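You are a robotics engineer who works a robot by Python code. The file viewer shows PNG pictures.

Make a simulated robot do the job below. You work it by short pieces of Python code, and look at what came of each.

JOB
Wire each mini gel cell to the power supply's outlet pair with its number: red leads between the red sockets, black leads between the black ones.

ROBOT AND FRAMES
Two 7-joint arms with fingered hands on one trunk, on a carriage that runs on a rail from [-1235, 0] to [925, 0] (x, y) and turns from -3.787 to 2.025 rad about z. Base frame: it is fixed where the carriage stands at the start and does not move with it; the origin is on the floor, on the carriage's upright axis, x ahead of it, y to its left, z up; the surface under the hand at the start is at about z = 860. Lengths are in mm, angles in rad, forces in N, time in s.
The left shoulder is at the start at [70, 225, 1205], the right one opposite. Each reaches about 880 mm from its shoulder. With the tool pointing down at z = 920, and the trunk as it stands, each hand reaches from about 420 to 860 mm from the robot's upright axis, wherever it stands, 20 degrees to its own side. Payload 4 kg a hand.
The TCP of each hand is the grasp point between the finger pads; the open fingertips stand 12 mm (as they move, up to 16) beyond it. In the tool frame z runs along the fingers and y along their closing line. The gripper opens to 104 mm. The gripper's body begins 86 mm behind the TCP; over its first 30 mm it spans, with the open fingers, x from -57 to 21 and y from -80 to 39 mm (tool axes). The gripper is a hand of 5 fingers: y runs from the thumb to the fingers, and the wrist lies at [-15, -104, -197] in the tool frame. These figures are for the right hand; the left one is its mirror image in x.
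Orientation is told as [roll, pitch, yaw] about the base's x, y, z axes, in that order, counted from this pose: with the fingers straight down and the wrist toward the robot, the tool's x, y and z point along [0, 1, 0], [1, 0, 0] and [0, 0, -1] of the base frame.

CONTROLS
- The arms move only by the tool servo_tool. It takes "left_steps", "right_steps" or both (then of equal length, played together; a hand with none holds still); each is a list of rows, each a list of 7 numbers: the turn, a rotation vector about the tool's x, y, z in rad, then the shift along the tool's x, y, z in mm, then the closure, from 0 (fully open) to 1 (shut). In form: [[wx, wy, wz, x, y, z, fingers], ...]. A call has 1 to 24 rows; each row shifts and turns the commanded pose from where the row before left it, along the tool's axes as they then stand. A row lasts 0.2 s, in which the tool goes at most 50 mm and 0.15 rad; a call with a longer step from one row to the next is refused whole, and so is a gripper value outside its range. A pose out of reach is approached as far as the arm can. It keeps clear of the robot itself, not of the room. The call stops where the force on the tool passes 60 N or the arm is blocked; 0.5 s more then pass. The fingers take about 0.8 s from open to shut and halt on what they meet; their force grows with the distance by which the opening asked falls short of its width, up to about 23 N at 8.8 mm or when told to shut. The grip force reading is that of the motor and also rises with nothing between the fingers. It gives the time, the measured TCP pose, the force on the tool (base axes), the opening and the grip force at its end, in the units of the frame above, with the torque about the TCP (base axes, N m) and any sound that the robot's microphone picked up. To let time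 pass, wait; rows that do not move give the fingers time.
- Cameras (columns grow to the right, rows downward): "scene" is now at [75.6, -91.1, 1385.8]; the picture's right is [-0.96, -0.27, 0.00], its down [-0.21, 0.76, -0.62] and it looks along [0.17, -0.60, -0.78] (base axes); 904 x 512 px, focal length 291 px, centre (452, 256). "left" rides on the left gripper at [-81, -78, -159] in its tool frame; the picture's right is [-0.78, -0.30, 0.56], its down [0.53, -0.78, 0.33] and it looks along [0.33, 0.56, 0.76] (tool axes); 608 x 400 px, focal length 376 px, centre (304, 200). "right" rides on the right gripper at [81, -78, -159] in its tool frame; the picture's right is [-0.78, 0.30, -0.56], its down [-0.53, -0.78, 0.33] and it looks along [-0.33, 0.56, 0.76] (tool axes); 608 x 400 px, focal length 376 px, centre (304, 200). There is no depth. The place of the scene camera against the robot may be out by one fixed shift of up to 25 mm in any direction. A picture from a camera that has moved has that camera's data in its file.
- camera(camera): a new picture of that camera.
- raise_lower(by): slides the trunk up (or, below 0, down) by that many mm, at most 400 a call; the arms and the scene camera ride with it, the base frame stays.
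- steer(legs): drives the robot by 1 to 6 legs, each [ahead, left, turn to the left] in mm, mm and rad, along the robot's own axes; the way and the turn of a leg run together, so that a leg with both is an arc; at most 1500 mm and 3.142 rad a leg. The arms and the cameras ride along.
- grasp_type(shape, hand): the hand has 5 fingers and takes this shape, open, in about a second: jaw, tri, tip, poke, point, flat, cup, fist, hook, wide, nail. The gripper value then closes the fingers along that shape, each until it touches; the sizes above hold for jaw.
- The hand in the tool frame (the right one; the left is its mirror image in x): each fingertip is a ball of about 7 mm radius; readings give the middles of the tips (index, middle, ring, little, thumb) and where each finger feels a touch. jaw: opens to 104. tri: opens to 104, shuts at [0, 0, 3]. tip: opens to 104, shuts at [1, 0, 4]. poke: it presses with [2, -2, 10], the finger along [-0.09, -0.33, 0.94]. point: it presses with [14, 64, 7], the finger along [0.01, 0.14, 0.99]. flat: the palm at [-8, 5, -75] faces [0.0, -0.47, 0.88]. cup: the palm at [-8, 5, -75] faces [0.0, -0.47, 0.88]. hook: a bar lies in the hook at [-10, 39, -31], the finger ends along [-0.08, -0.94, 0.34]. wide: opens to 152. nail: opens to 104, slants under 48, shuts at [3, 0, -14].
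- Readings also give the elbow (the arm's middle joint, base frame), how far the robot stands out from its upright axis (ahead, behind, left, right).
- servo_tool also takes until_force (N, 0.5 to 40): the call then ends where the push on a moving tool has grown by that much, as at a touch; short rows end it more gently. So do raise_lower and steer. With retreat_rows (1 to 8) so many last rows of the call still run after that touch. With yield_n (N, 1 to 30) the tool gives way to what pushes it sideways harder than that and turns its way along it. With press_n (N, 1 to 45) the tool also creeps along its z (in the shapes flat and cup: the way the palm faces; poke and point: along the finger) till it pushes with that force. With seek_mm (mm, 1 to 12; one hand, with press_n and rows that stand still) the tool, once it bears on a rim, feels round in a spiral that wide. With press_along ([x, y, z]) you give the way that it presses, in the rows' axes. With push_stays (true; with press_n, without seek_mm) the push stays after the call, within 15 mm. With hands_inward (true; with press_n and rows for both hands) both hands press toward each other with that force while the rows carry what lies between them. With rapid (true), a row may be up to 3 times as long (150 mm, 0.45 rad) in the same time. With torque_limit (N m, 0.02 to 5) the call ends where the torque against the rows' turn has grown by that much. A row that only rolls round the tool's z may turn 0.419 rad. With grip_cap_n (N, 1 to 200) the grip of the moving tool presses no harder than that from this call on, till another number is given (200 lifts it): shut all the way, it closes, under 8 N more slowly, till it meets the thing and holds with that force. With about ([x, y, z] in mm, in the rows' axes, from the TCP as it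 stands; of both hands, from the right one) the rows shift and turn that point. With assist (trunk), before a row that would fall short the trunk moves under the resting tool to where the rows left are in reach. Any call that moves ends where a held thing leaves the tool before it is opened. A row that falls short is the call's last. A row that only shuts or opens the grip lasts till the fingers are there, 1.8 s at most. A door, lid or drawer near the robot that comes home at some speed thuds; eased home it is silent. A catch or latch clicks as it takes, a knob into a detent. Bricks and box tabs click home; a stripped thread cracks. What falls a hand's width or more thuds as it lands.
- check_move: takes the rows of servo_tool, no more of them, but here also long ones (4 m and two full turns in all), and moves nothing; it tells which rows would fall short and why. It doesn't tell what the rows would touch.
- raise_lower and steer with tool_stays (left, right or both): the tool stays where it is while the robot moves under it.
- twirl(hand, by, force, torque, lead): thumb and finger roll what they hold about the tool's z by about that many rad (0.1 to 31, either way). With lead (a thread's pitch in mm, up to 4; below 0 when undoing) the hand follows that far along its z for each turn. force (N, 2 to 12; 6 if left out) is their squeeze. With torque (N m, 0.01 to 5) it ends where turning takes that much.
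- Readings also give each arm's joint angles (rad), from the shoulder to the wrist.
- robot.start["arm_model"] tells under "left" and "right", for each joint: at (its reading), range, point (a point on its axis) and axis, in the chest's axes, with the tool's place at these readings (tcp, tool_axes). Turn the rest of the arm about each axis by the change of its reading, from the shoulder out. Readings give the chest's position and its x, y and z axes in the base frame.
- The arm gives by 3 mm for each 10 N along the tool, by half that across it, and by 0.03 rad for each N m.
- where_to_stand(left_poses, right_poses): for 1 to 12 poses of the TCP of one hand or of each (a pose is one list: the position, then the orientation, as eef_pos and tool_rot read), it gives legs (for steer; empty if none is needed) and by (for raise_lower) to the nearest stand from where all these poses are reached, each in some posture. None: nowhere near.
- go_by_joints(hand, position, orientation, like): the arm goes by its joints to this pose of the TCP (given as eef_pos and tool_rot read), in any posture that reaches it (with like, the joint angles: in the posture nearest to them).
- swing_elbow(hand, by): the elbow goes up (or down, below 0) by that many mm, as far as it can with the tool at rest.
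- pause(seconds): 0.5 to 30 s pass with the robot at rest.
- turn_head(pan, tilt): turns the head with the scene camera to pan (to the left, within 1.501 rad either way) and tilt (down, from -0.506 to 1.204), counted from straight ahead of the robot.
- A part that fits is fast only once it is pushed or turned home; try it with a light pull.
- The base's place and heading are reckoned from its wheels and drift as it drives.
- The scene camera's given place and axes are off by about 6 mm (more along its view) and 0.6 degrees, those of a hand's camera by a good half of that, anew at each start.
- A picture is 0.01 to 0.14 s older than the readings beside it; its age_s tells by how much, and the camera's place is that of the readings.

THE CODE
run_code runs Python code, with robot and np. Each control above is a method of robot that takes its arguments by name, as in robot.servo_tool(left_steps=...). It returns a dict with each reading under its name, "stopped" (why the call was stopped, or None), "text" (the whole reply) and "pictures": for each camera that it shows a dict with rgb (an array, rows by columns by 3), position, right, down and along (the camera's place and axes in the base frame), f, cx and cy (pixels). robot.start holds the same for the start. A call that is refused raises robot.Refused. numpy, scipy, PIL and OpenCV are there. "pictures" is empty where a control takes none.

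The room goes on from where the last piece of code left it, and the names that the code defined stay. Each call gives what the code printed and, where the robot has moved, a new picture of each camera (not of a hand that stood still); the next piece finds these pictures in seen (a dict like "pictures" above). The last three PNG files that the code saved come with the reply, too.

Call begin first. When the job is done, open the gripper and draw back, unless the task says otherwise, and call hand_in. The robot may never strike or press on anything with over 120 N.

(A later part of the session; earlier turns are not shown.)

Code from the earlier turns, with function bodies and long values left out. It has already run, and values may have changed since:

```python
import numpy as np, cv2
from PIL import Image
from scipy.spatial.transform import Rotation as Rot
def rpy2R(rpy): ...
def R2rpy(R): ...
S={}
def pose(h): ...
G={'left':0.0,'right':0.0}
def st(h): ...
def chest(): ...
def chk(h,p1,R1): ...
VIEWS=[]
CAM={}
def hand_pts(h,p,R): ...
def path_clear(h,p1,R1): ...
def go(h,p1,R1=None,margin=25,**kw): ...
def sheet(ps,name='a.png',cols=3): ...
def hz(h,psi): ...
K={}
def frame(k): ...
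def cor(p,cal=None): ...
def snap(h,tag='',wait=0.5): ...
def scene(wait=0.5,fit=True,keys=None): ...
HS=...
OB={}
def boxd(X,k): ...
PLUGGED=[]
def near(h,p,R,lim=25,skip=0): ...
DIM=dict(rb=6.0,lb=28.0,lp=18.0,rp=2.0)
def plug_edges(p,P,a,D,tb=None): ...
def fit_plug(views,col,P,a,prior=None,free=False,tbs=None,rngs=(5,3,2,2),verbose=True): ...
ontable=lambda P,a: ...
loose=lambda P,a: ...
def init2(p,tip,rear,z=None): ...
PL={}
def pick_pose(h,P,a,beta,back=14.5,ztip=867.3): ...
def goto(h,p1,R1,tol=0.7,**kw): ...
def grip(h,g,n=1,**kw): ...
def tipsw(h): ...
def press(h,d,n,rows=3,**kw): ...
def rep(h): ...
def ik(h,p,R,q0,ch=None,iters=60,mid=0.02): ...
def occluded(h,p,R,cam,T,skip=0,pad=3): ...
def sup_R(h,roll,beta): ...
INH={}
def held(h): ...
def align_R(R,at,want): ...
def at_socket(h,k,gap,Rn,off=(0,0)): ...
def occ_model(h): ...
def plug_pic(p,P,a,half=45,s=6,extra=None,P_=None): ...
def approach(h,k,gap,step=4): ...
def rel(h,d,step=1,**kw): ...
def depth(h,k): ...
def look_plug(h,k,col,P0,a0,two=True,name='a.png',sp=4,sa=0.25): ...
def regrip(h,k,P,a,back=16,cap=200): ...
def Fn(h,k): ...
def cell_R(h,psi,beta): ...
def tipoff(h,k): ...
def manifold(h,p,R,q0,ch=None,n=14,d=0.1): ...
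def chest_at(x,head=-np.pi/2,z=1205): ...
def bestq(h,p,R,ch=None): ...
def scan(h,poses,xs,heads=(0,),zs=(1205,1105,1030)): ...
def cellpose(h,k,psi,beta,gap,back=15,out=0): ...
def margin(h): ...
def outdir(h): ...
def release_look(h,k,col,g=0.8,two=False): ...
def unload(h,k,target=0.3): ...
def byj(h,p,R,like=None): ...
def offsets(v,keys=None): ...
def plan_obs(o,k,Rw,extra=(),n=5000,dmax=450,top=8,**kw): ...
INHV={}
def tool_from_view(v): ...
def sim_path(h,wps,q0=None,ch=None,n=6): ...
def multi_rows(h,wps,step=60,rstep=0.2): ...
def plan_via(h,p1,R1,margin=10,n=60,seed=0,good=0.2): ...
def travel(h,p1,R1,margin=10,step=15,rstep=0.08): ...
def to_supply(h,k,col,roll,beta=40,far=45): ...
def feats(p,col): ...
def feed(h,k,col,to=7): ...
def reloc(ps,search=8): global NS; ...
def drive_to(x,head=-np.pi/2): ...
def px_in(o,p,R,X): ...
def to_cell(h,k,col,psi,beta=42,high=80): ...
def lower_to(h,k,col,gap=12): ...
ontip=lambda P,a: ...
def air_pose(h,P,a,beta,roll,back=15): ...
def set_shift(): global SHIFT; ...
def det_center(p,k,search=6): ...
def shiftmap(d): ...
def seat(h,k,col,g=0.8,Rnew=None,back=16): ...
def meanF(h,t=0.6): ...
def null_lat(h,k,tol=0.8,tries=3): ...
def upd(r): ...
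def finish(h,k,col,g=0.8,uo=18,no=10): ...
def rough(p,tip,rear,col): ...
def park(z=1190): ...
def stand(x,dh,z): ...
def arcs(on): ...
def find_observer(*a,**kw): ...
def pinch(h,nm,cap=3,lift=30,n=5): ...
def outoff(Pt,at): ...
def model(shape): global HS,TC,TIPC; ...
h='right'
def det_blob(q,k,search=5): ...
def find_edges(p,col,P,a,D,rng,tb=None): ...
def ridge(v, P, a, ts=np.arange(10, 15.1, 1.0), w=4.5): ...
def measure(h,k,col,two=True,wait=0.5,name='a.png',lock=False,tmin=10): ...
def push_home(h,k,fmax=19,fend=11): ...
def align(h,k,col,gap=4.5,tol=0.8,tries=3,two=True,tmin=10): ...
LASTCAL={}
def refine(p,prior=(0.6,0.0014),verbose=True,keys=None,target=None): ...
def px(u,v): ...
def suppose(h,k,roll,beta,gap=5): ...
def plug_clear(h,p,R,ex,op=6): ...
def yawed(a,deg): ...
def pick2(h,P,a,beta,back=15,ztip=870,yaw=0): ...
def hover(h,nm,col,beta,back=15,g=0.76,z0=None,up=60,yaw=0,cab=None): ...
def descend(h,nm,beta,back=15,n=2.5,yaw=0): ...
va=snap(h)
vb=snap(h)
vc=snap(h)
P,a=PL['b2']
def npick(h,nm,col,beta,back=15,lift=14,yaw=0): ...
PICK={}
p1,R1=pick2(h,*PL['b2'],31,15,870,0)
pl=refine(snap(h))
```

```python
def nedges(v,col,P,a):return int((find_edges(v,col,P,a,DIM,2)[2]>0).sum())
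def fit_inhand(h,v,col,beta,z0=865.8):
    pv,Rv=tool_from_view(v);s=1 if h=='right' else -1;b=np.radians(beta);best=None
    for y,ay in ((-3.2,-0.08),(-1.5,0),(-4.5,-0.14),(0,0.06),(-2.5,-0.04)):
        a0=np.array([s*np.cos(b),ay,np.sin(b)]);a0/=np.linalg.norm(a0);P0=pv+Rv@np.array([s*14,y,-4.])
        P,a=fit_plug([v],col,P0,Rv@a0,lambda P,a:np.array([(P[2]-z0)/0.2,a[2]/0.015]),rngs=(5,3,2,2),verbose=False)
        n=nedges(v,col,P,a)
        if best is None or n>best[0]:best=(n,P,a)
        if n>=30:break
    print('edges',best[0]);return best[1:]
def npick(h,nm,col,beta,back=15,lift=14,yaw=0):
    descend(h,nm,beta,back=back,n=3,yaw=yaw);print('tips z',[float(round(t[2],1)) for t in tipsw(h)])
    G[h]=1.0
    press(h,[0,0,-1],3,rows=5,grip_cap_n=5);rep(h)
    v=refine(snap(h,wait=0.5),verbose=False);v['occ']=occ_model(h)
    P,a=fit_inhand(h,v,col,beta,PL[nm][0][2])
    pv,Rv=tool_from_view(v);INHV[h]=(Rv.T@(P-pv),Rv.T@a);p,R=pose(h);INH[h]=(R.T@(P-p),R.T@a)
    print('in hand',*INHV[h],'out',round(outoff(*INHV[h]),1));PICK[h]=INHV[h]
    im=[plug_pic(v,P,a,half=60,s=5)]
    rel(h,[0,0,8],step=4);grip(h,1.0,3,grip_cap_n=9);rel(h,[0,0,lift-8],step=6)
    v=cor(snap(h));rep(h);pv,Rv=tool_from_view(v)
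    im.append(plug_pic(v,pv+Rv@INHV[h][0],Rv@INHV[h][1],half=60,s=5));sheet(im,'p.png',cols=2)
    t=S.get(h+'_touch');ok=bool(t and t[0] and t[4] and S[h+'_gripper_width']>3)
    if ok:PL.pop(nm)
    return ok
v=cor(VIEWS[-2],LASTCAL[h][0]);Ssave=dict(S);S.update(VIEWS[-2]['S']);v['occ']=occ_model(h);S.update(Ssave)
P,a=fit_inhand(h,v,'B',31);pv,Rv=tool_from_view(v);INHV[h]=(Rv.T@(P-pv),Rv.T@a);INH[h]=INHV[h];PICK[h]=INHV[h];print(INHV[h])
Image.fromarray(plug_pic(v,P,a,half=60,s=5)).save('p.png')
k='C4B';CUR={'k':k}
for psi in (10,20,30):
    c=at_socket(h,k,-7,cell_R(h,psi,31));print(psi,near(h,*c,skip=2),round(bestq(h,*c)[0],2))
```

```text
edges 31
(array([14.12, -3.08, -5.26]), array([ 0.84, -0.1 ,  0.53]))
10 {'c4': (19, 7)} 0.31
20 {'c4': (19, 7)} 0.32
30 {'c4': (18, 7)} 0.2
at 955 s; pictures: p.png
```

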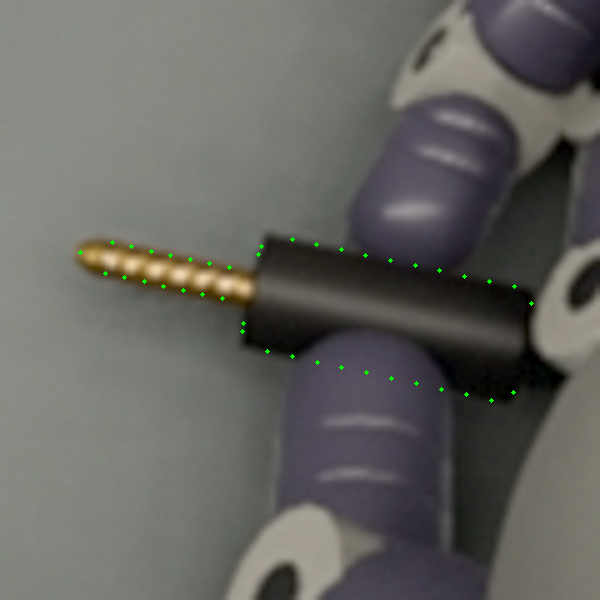

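```python
rel(h,[0,-15,75],step=10)
p1,R1=at_socket(h,k,35,cell_R(h,20,31))
r=travel(h,p1,R1,margin=25,step=14,rstep=0.06);rep(h);print(margin(h))
measure(h,k,'B',two=False,name='c.png')
obs=plan_obs('left',k,pose(h)[1],n=5000,dmax=470,top=6,maxdot=0.78)
```

```text
path score 0.32 via []
right p [-14.1, -628.1, 981.4] F [-0.6, -0.1, -0.2] w 5.9 gf 4.0 tips [3.4, 9.1, -13.3] [3.3, -13.0, -14.6] touch [[3.5, 4.5, -12.4], None, None, None, [3.2, -7.5, -13.4]]
(np.float64(0.24), 3, np.float64(1.44))
plug [  -2.62 -620.67  972.  ] [ 0.06  0.   -1.  ] edges 32 / 45 med 0.2 px 
in hand [13.84 -3.3  -5.49] [ 0.87 -0.08  0.49] | tip off [2.53 0.4 ] gap 34.2 tilt deg [3.44 0.26]
[5000 3887 1148  317  317    0]
0 384 [  96.96 -657.59 1133.1 ] [-0.11  0.09 -1.6 ] v [-0.1  -0.07 -0.99] vn -0.99 [524.65 291.74] [ 2.02  0.01 -1.68  0.96 -1.54  1.33 -2.14] 0.41 every row is in reach
 (79, 'other')
1 388 [  96.23 -638.99 1134.63] [-0.07  0.29 -1.57] v [-0.08 -0.03 -1.  ] vn -1.0 [491.45 230.2 ] [ 2.01 -0.11 -1.68  0.71 -1.39  1.52 -2.28] 0.29 every row is in reach
 (77, 'other')
2 390 [  93.65 -633.03 1160.23] [ 0.28  0.22 -2.02] v [-0.02 -0.22 -0.98] vn -0.98 [532.89 146.36] [ 2.07 -0.19 -1.68  0.7  -1.5   1.52 -2.82] 0.18 every row is in reach
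 (82, 'other')
3 394 [  42.11 -658.92 1151.18] [-0.07 -0.   -1.91] v [-0.02 -0.15 -0.99] vn -0.99 [489.05 317.61] [ 2.   -0.1  -1.61  0.83 -1.53  1.23 -2.48] 0.31 every row is in reach
 (78, 'other')
4 402 [  -5.09 -586.83 1136.08] [-0.28 -0.12 -1.56] v [ 0.09 -0.33 -0.94] vn -0.94 [372.09 329.58] [ 2.1  -0.04 -1.7   1.31 -1.76  1.19 -1.59] 0.36 every row is in reach
 (18, 'other')
5 410 [  65.93 -664.17 1137.88] [-0.4  0.4 -1.4] v [-0.14  0.11 -0.98] vn -0.98 [397.05 295.54] [ 1.95 -0.11 -1.62  0.6  -1.3   1.41 -2.03] 0.29 every row is in reach
 (84, 'other')
at 964 s; pictures: scene, right, c.png
```

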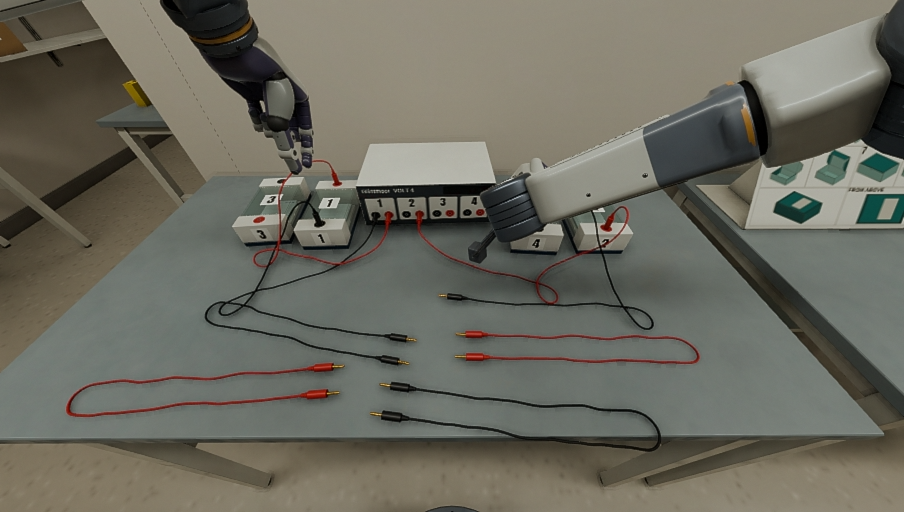

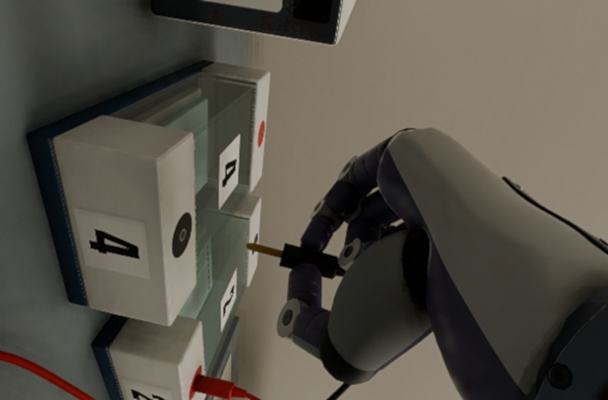

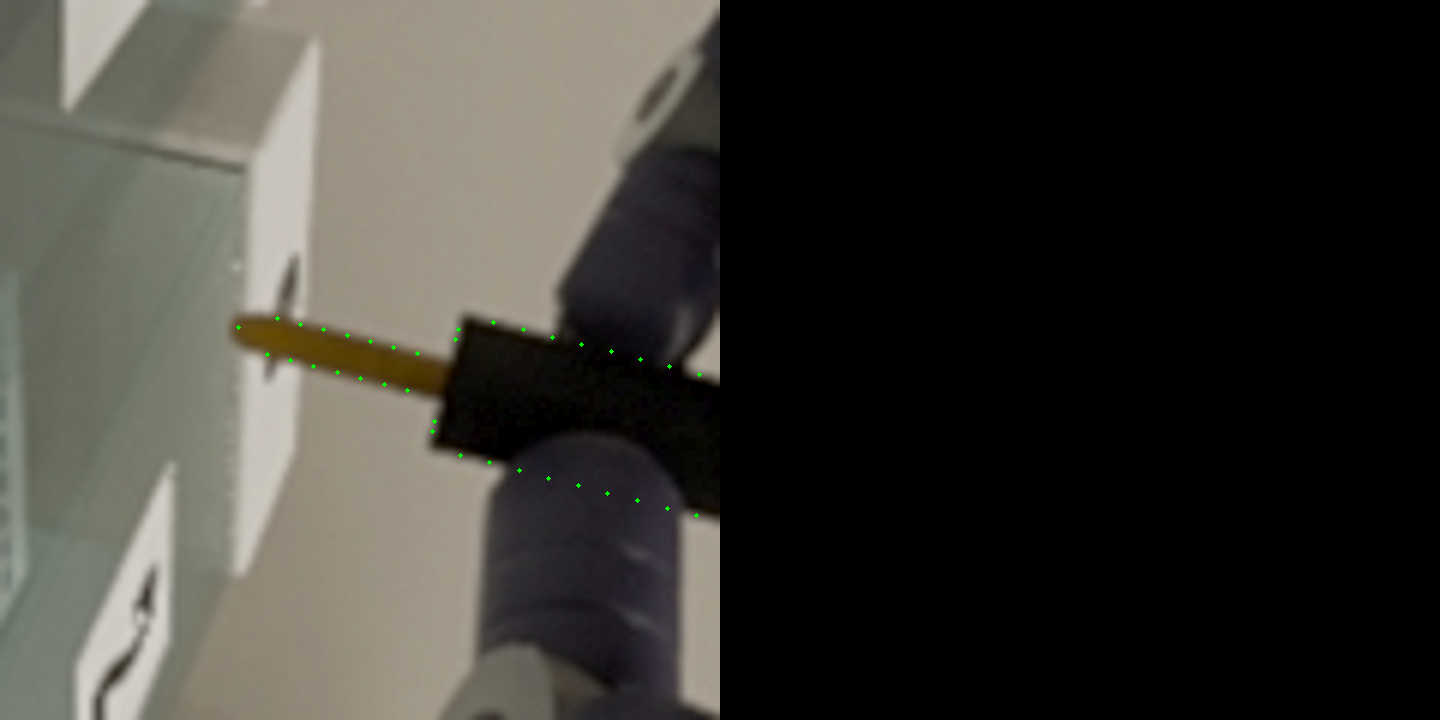

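```python
def plan_obs(o,k,Rw,n=4000,dmin=260,dmax=480,top=6,maxdot=0.8,gap=40,seed=0,maxvn=0.72):
    h='left' if o=='right' else 'right';e1,e2,nn=frame(k);rng=np.random.default_rng(seed);c,Rc=CAM[o]
    W=[at_socket(h,k,g,Rw) for g in (6,-18,35)];pw,Rw=W[0]
    Y=np.concatenate([hand_pts(h,*pr) for pr in W]);Yr=np.tile(HS[:,3],3)
    w=pw+Rw@CAM[h][0]-K[k];w-=nn*(w@nn);w/=np.linalg.norm(w);T=K[k]+nn*9
    Xw=hand_pts(h,pw,Rw);q0=np.array(S[o+'_joint angles']);s=1 if o=='right' else -1
    cand=[];cnt=np.zeros(6,int);Rn=rpy2R([0,0,-np.pi/2]);arcs(True)
    try:
      while cnt[0]<n:
        v=rng.normal(size=3);v/=np.linalg.norm(v)
        vp=v-nn*(v@nn);vp/=np.linalg.norm(vp)
        if v[2]>-0.15 or v[0]*s<-0.2 or v@nn>-0.12 or v@nn<-maxvn or abs(vp@w)>maxdot:continue
        t=np.clip((Xw-T)@-v,0,600);vis=(np.linalg.norm(Xw-T+t[:,None]*v,axis=1)-HS[:,3]).min()
        if vis<0.5 or min(boxd(T-np.linspace(15,300,20)[:,None]*v,b).min() for b in OB if not b.startswith('arc'))<2:
            cnt[5]+=1
            if cnt[5]>20*n:break
            continue
        px=np.array([rng.uniform(60,330),rng.uniform(50,330)])
        if px[0]>240 and px[1]>130:continue
        if o=='left':px[0]=608-px[0]
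        d=Rc@np.array([(px[0]-304)/375.7,(px[1]-200)/375.7,1]);d/=np.linalg.norm(d)
        R=Rot.from_rotvec(v*rng.uniform(-np.pi,np.pi)).as_matrix()@Rot.align_vectors([v],[d])[0].as_matrix()
        if Rot.from_matrix(Rn.T@R).magnitude()>2.1:continue
        cnt[0]+=1
        D=rng.uniform(dmin,dmax);cam=T-v*D;p=cam-R@c;X=hand_pts(o,p,R)
        if min((boxd(X,b)-HS[:,3]).min() for b in OB)<40:continue
        cnt[1]+=1
        if (np.linalg.norm(X[:,None]-Y[None],axis=2)-HS[:,3][:,None]-Yr[None]).min()<gap:continue
        cnt[2]+=1
        cand.append((D/np.sqrt(1-(vp@w)**2)+15*max(0,5-vis),p,R,v,px,vis))
    finally:arcs(False)
    cand.sort(key=lambda x:x[0]);out=[]
    for sc,p,R,v,px,vis in cand[:400]:
        q,err,mar,pts=ik(o,p,R,q0,iters=30)
        if err<0.003 and mar>0.12 and pts[3:5,2].min()>1020: out.append((sc,p,R,v,px,q,mar,vis))
        if len(out)>=top:break
    print(cnt)
    for i,ob in enumerate(out):print(i,round(ob[0]),ob[1],R2rpy(ob[2]),'v',ob[3],'vis',round(ob[7],1),ob[4].round(),ob[5],round(ob[6],2),chk(o,ob[1],ob[2])[:22].strip(),path_clear(o,ob[1],ob[2])[:2])
    return out
obs=plan_obs('left',k,pose(h)[1],maxdot=0.85)
```

```text
[4000  924  333    0    0 4486]
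0 319 [ 148.29 -562.04  960.64] [0.94 1.43 0.5 ] v [-0.87  0.3  -0.39] vis 10.5 [547. 204.] [ 1.54  0.41 -1.67  1.14 -0.7   1.35 -1.37] 0.66 every row is in reach (50, 'supply')
1 410 [ 152.37 -578.15 1058.64] [2.76 1.34 2.36] v [-0.82  0.3  -0.48] vis 2.6 [427.  73.] [ 1.56  0.45 -1.59  1.08 -0.43  1.39 -1.41] 0.62 every row is in reach (66, 'other')
2 410 [ 193.51 -560.63 1011.94] [-1.94  1.36 -2.5 ] v [-0.85  0.23 -0.46] vis 4.7 [476.  91.] [ 1.52  0.54 -1.59  1.18 -0.58  1.36 -1.74] 0.64 every row is in reach (64, 'supply')
3 418 [ 150.52 -602.39 1040.78] [1.46 1.33 1.13] v [-0.79  0.36 -0.5 ] vis 1.6 [453. 159.] [ 1.64  0.33 -1.65  0.93 -0.56  1.5  -1.22] 0.51 every row is in reach (62, 'supply')
4 429 [ 165.55 -565.08 1029.47] [-0.51  1.17 -1.16] v [-0.67  0.19 -0.71] vis 2.2 [495. 131.] [ 1.73  0.43 -1.65  1.22 -0.88  1.38 -1.56] 0.63 every row is in reach (51, 'other')
5 435 [ 164.59 -611.15  961.4 ] [-1.14  1.27 -1.15] v [-0.9   0.13 -0.42] vis 7.3 [416. 291.] [ 1.55  0.64 -1.68  1.54 -1.1   0.73 -1.05] 0.89 every row is in reach (34, 'plugS2R')
at 964 s; pictures: scene
```

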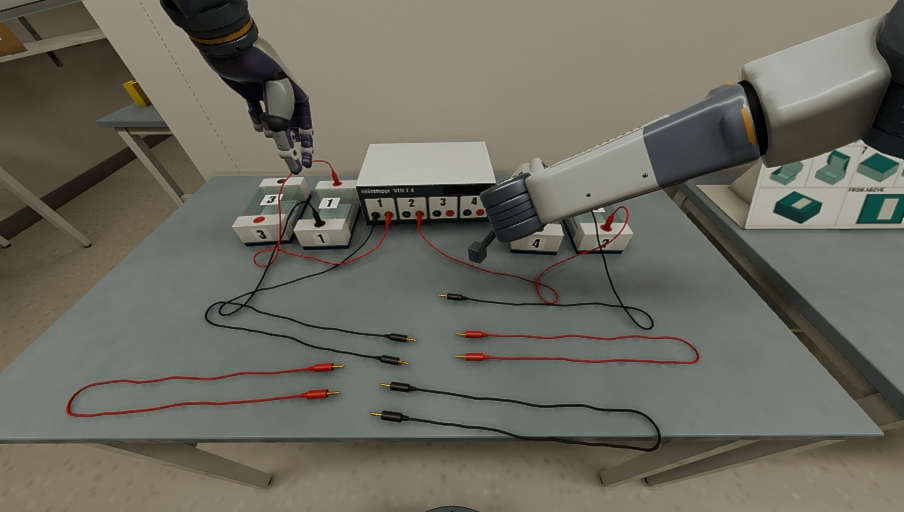

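```python
def goobs(o,ob):
    arcs(True)
    try:r=go(o,ob[1],ob[2],margin=20,step=30)
    finally:arcs(False)
    st(o);return r
goobs('left',obs[2])
INHV[h]=(INHV[h][0],(INHV[h][1]+PICK[h][1])/np.linalg.norm(INHV[h][1]+PICK[h][1]));INH[h]=(INH[h][0],INHV[h][1])
p1,R1=at_socket(h,k,12,pose(h)[1]);print(near(h,p1,R1,skip=2));go(h,p1,R1,margin=5,step=6)
measure(h,k,'B',lock=True);rep(h)
```

```text
left [193.9, -561.0, 1013.2] [-1.941, 1.358, -2.502] F [-0.2, -0.3, -0.7] w 22.8 gf 0.1 q [1.546, 0.543, -1.623, 1.176, -0.548, 1.356, -1.749] elb [559.4, -373.9, 1118.6]
{}
plug [  -3.9  -621.54  948.01] [ 0.01 -0.02 -1.  ] edges 32 / 45 med 0.26 px 
  observer: shift px -2.16 sd 0.15 contrast 161 gain 1.2 -> depth -1.8
in hand [14.55 -3.36 -5.62] [ 0.86 -0.07  0.5 ] | tip off [1.56 0.46] gap 10.5 tilt deg [ 0.53 -0.88]
right p [-14.2, -627.4, 957.6] F [-0.7, -0.6, 0.1] w 6.4 gf 4.2 tips [3.5, 8.9, -13.6] [3.0, -12.9, -14.5] touch [[2.8, 3.8, -12.5], None, None, None, [2.8, -7.2, -12.7]]
at 969 s; pictures: scene, right, left, a.png
```

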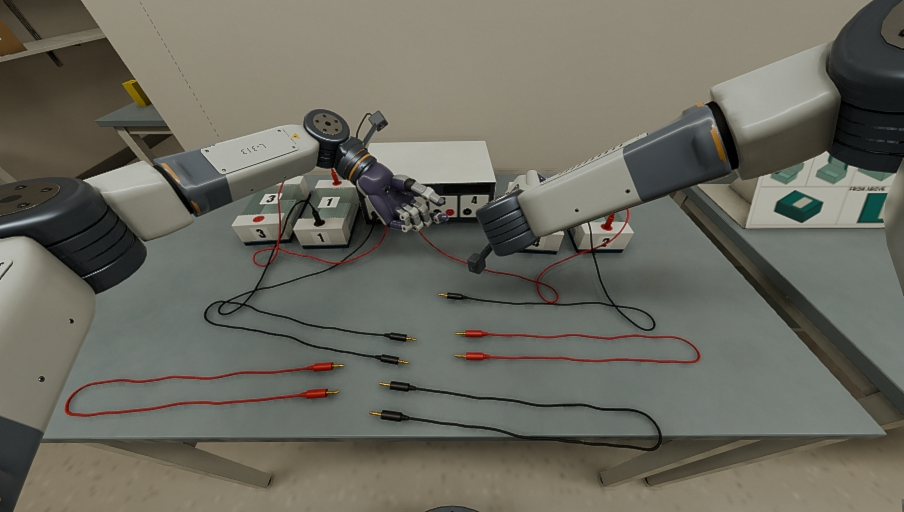

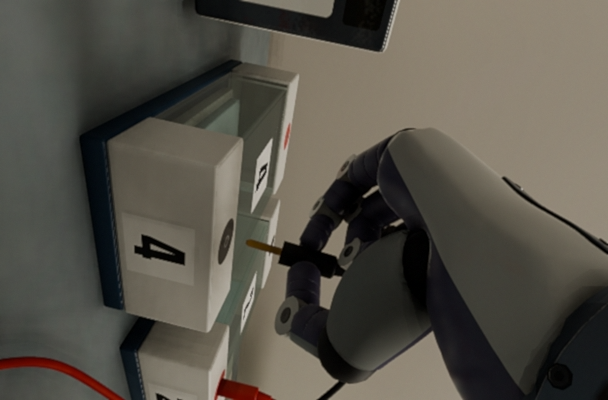

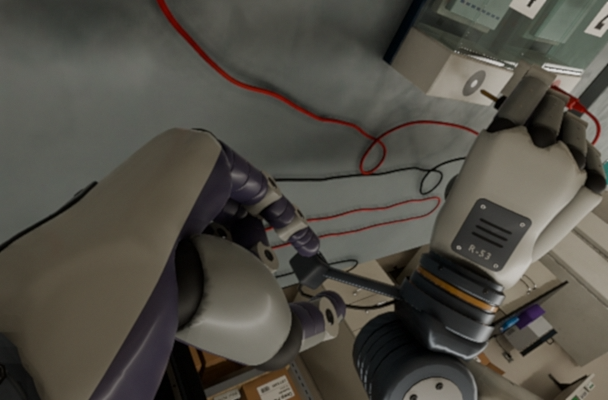

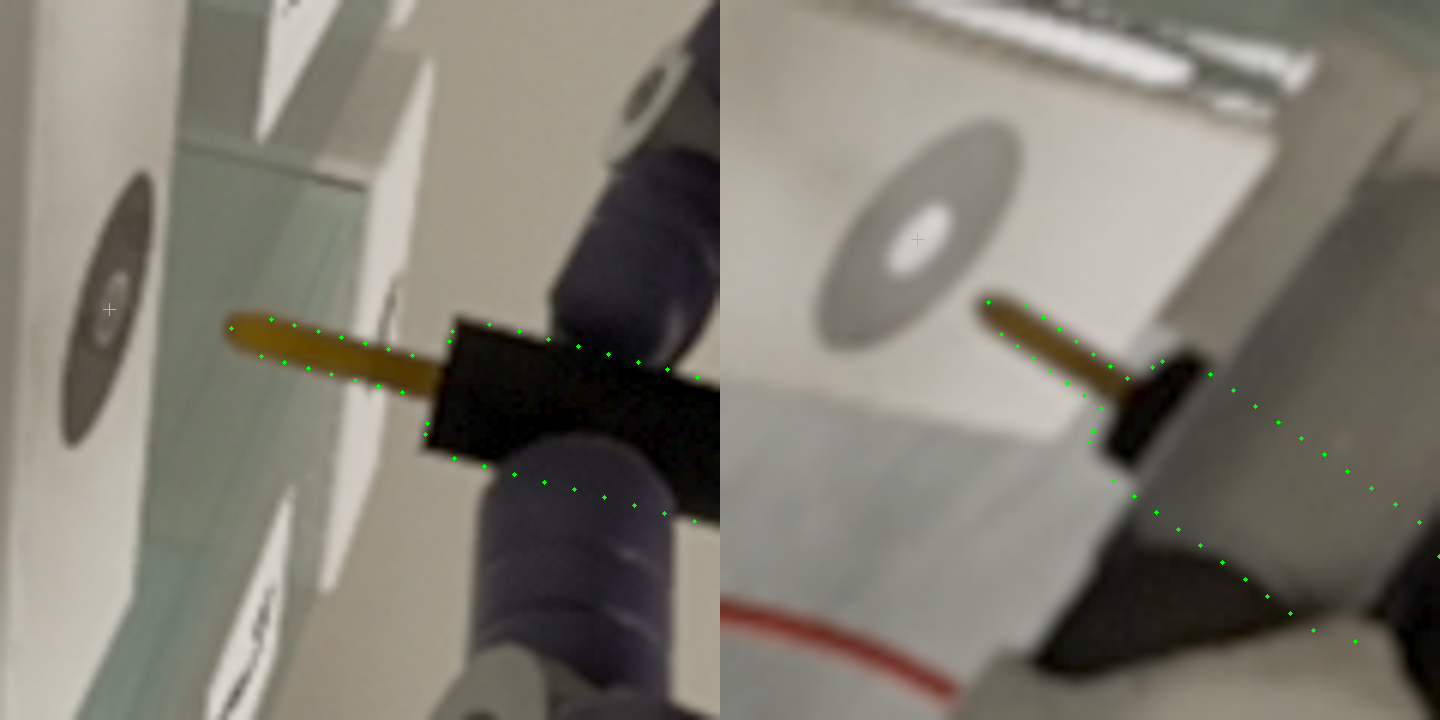

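```python
def insert(h,k,col,two=True,g=0.8,Rnew=None,tmin=10):
    if not align(h,k,col,two=two,tmin=tmin):print('NOT ALIGNED');return False
    gap=feed(h,k,col);rep(h)
    if gap is None:print('NOT FED');return False
    n=frame(k)[2]
    if Fn(h,k)<2.5:rel(h,-n*2,step=0.7,until_force=3)
    return seat(h,k,col,g=g,Rnew=Rnew)
print(insert(h,k,'B'),PLUGGED)
```

```text
plug [  -5.51 -622.43  942.58] [ 0.02 -0.05 -1.  ] edges 32 / 45 med 0.17 px 
  observer: shift px -2.12 sd 0.19 contrast 171 gain 1.2 -> depth -1.77
in hand [14.65 -2.61 -5.82] [ 0.86 -0.04  0.5 ] | tip off [ 0.16 -0.97] gap 5.1 tilt deg [ 1.26 -2.58]
plug [  -6.1  -622.15  942.36] [ 0.02 -0.05 -1.  ] edges 33 / 45 med 0.22 px 
  observer: shift px -3.24 sd 0.22 contrast 169 gain 1.2 -> depth -2.71
in hand [14.59 -2.48 -5.56] [ 0.86 -0.04  0.5 ] | tip off [ 0.24 -0.05] gap 5.0 tilt deg [ 1.37 -2.67]
STOP stopped in row 10 (right hand): the force on the tool changed by as much as was asked; the commanded pose now lies on the row's line, as far along as the tool got
  by pose: tip off [1.84 1.55] depth 6.9 Fn -0.3
(no landmarks in right view, last correction kept)
plug [  -4.76 -619.58  933.04] [ 0.02 -0.06 -1.  ] edges 15 / 45 med 0.07 px 
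shoulder gap 13.2 tilt deg [ 1.19 -3.28]
right p [-16.7, -628.0, 941.4] F [1.5, -0.2, 4.0] w 6.8 gf 8.8 tips [3.7, 9.8, -13.8] [2.9, -12.3, -15.5] touch [[3.1, 3.4, -12.0], None, None, None, [3.6, -7.1, -13.1]]
  by pose: tip off [-1.83 -0.25] depth 5.3 Fn 4.0
right p [-16.7, -628.0, 941.4] F [1.5, -0.2, 4.0] w 6.8 gf 8.8 tips [3.7, 9.8, -13.8] [2.9, -12.3, -15.5] touch [[3.1, 3.4, -12.0], None, None, None, [3.6, -7.1, -13.1]]
right p [-17.1, -628.0, 940.2] F [1.1, 0.1, 0.6] w 21.0 gf 0.1 tips [1.5, 18.3, -13.1] [1.7, -18.6, -15.2] touch [None, [-8.8, 1.8, -24.3], None, None, None]
(no landmarks in right view, last correction kept)
plug [  -5.62 -619.91  931.79] [ 0.03 -0.02 -1.  ] edges 21 / 45 med 0.04 px 
shoulder gap 12.0 tilt deg [ 1.57 -1.24]
centre err [0.57 0.44 0.5 ]
right p [-18.6, -625.9, 942.3] F [0.6, -1.6, 0.9] w 6.9 gf 6.9 tips [4.8, 8.9, -14.5] [3.3, -12.9, -14.6] touch [[4.1, 5.3, -14.2], None, None, None, [2.4, -6.3, -14.6]]
right p [-18.5, -625.9, 942.4] F [-0.1, -1.3, 0.7] w 5.0 gf 22.6 tips [3.9, 7.9, -13.7] [2.7, -12.0, -16.0] touch [[3.9, 5.2, -14.4], None, None, None, [1.9, -7.6, -14.5]]
   gap 12.7 F 3.7 lat [ 0.42 -0.8 ] gf 23.4 snap False
   gap 11.9 F 5.5 lat [ 0.91 -1.05] gf 22.9 snap False
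   gap 7.8 F 4.6 lat [ 1.02 -1.03] gf 22.8 snap False
   gap 5.6 F 7.1 lat [ 1.46 -1.72] gf 22.8 snap False
   gap 5.6 F 7.4 lat [ 0.44 -0.6 ] gf 23.2 snap False
   gap 5.1 F 9.1 lat [ 0.42 -0.84] gf 23.3 snap False
   gap 3.9 F 11.1 lat [-0.24 -0.59] gf 22.8 snap False
   gap 2.5 F 12.4 lat [ 0.47 -0.63] gf 23.2 snap False
SOUND heard: snap
    ['heard: snap']
   gap -0.0 F 9.1 lat [-0.77 -1.23] gf 23.0 snap True
   gap -0.2 F 12.0 lat [ 0.   -0.45] gf 22.5 snap True
snapped True
unload [(11.6, 10.5), (7.2, 10.9), (3.0, 10.5), (3.3, 10.5), (0.8, 10.8)]
(no landmarks in right view, last correction kept)
True ['S1B', 'C1B', 'S1R', 'C1R', 'C2R', 'S2R', 'C4B']
at 1010 s; pictures: scene, right, a.png, b.png, f.png
```

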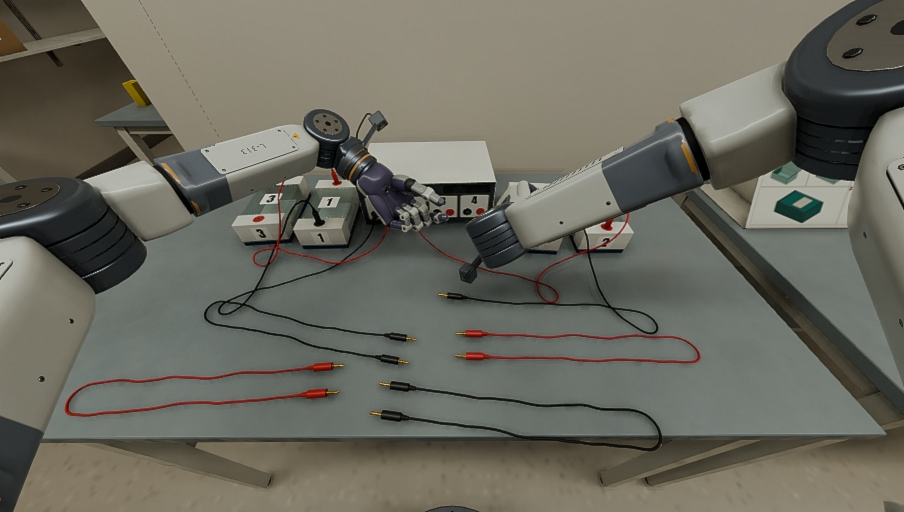

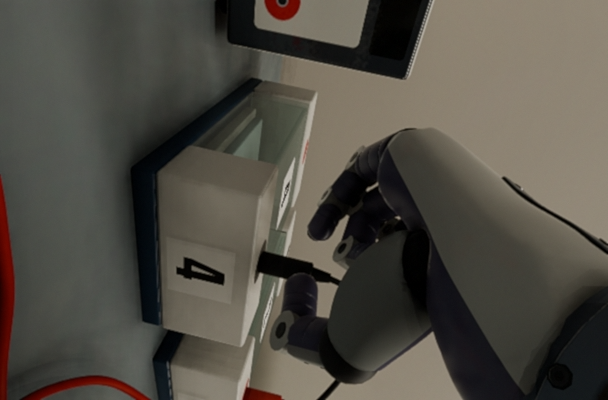

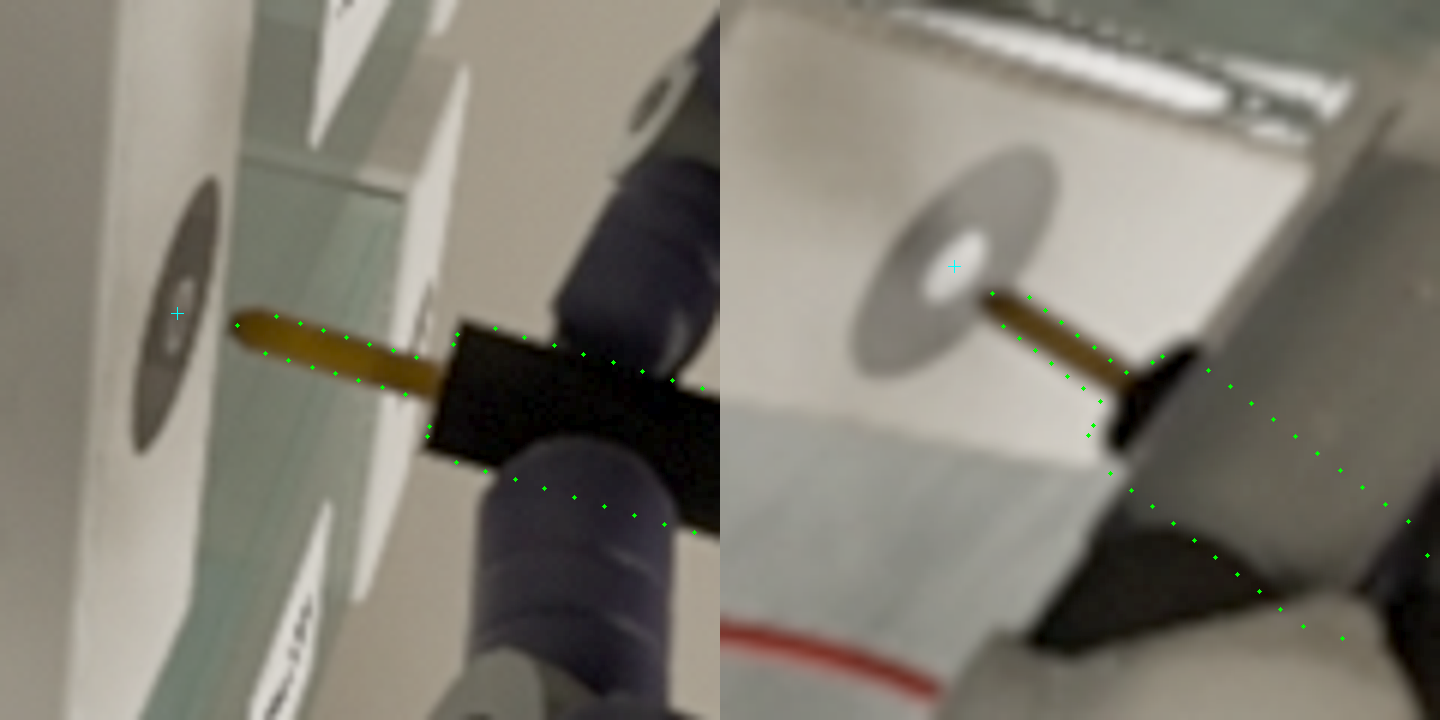

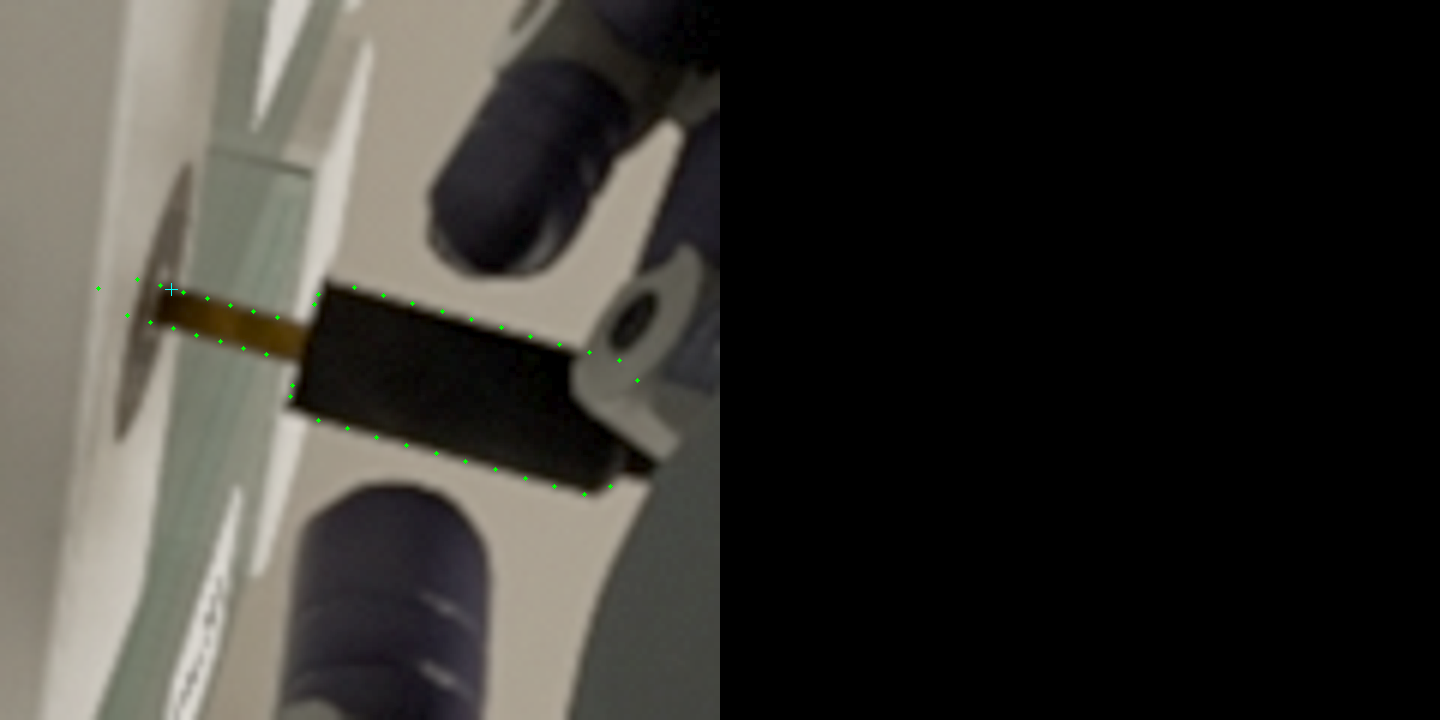

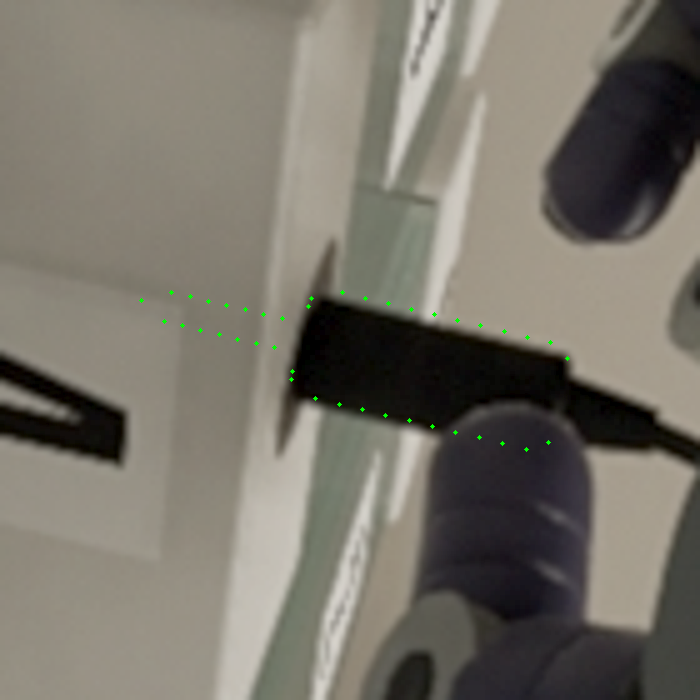

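```python
def leftpark():
    c,C=chest();hd=S['robot x, y, heading'][2];t=c+C@np.array([470,330,0]);t[2]=1130
    arcs(True)
    try:r=travel('left',t,rpy2R([0,0.3,hd]),margin=30,step=35,rstep=0.13)
    finally:arcs(False)
    st('left');return r
leftpark()
rel(h,hz(h,10)*45+[0,0,25],step=10);rel(h,hz(h,20)*30+[0,0,40],step=20)
sc=scene();PL['b1']=fit_plug([sc],'B',*PL['b1'],ontable,rngs=(4,2.5,2,1.5))
pl=hover(h,'b1','B',31)
```

```text
path score 0.34 via []
left [504.1, -468.6, 1130.9] [0.004, 0.305, -1.568] F [-0.5, -0.3, 0.1] w 22.8 gf 0.1 q [2.183, 1.145, -1.641, 1.819, -1.422, 1.719, -2.456] elb [702.6, -203.3, 1215.9]
scene fit 9 0.09 [-0.27  1.79 -1.26]
plug [ 182.51 -489.18  865.8 ] [ 0.99 -0.15 -0.  ] edges 43 / 43 med 0.16 px 
clear {'table': (3, 7)} {}
path score 0.34 via []
view 213 ['S4B', 'S4R'] d [ 0.52  0.51  0.17 -0.95  0.73  0.53] 0.03
plug [ 183.16 -489.21  865.8 ] [ 0.99 -0.15 -0.  ] edges 32 / 43 med 0.12 px 
margin (np.float64(0.27), 5, np.float64(1.159))
at 1022 s; pictures: scene, right, left, h.png
```

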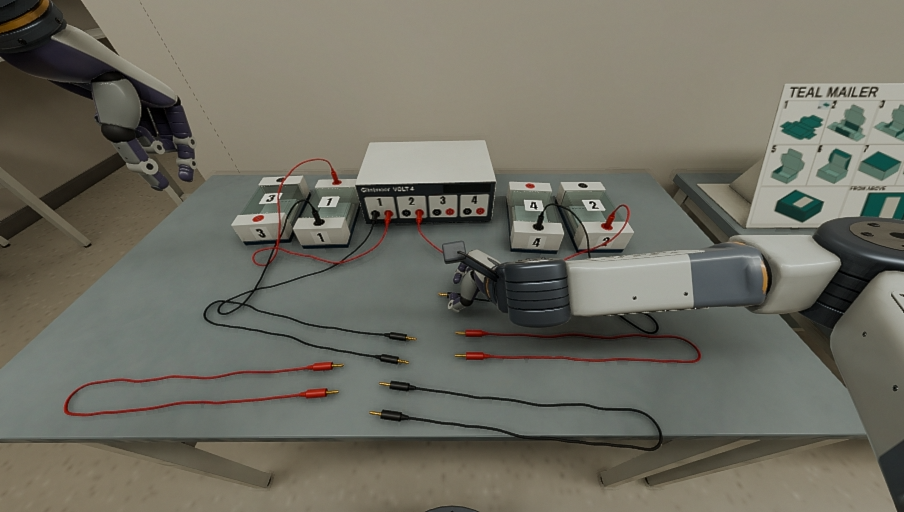

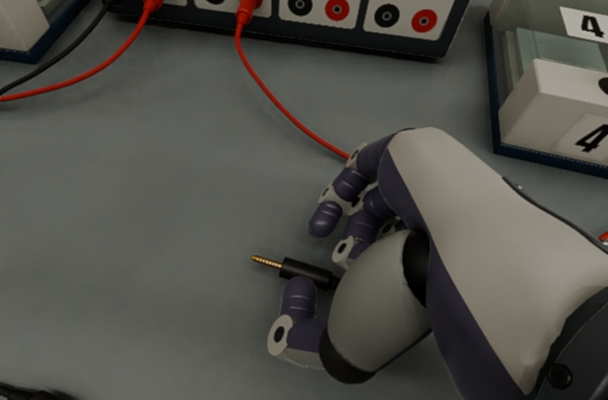

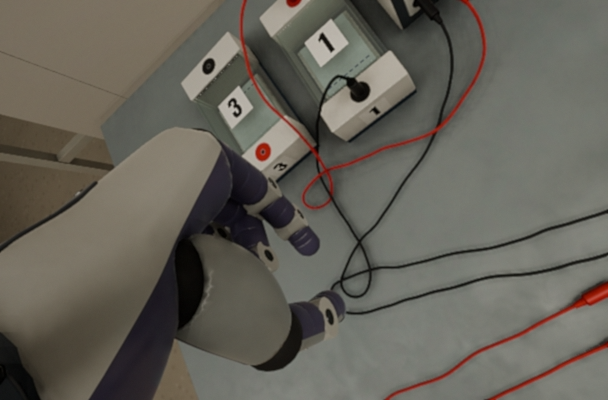

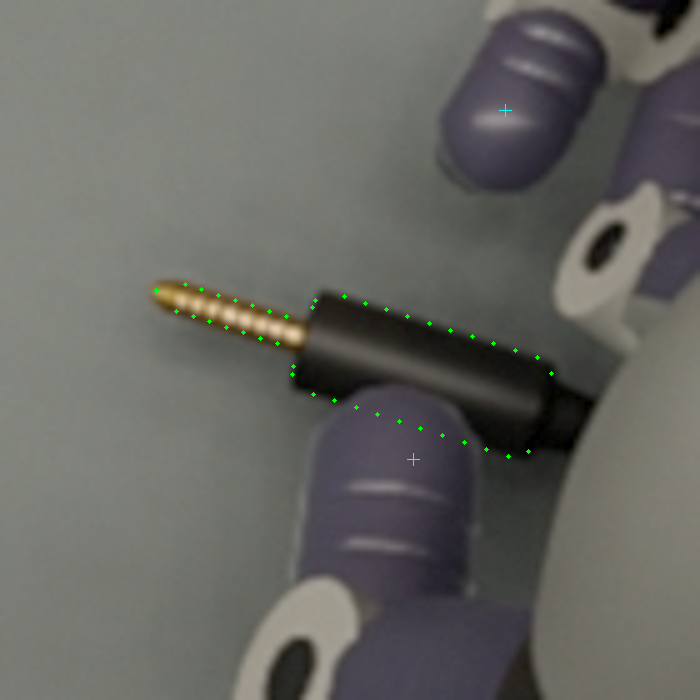

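```python
def to_supply(h,k,col,roll,beta=31,far=45,two=False):
    p1,R1=at_socket(h,k,far,sup_R(h,roll,beta));p1=p1+[0,0,15]
    p,R=pose(h)
    if p[2]<912:rel(h,[0,0,915-p[2]],step=10)
    r=travel(h,p1,R1,margin=15,step=14,rstep=0.07);rep(h)
    if r is None:return False
    measure(h,k,col,two=False,name='b.png')
    p1,R1=at_socket(h,k,12,pose(h)[1]);print(near(h,p1,R1,skip=2));r=go(h,p1,R1,margin=0,step=6)
    if r is None or r['stopped']:return False
    measure(h,k,col,two=two,lock=True);st(h);print('margin',margin(h));return True
if npick(h,'b1','B',31):
    k='S4B';CUR={'k':k}
    print(to_supply(h,k,'B',12))
```

```text
right p [173.9, -486.6, 852.9] F [-0.8, 0.2, 3.0] w 25.0 gf 0.0 tips [3.2, 19.5, -13.6] [2.9, -19.8, -14.9] touch [None, None, None, None, [-2.5, -23.2, -8.3]]
want [ 173.58 -487.98  856.64]
tips z [866.3, 867.1]
right p [173.6, -486.3, 852.9] F [-0.8, 1.3, 2.6] w 6.1 gf 4.5 tips [3.9, 7.1, -13.2] [2.8, -14.0, -14.6] touch [[4.1, 2.2, -12.6], None, None, None, [2.3, -10.8, -13.0]]
(no landmarks in right view, last correction kept)
edges 31
in hand [14.87 -4.6  -4.83] [ 0.86 -0.05  0.51] out 1.7
right p [172.7, -487.9, 867.8] F [0.2, 0.0, -0.6] w 6.2 gf 4.5 tips [4.2, 7.0, -13.1] [2.2, -15.6, -15.2] touch [[3.9, 2.2, -13.7], None, None, None, [2.5, -9.5, -11.1]]
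path score 0.36 via []
right p [133.8, -630.1, 902.2] F [-0.1, 0.4, 0.3] w 6.2 gf 3.8 tips [4.2, 7.0, -13.1] [2.3, -14.2, -15.6] touch [[3.7, 1.8, -13.6], None, None, None, [3.3, -9.8, -11.9]]
plug [ 137.26 -637.57  913.68] [ 0.04 -1.   -0.02] edges 27 / 45 med 0.29 px 
in hand [14.36 -5.29 -4.44] [ 0.85 -0.05  0.52] | tip off [ 1.35 13.86] gap 46.2 tilt deg [ 0.38 -1.04]
{}
plug [ 136.53 -671.66  899.21] [ 0.04 -1.   -0.  ] edges 30 / 45 med 0.11 px 
in hand [14.39 -5.25 -4.33] [ 0.85 -0.05  0.53] | tip off [-0.74 -0.34] gap 12.1 tilt deg [-0.03 -0.16]
right [134.1, -663.1, 887.1] [0.54, 0.211, 3.117] F [0.8, 0.0, -0.7] w 6.2 gf 4.0 q [1.517, 0.145, -1.682, 1.314, -2.178, 1.728, -0.154] elb [-78.3, -404.9, 1108.5]
margin (np.float64(0.28), 6, np.float64(1.728))
True
at 1041 s; pictures: scene, right, p.png, b.png, a.png
```

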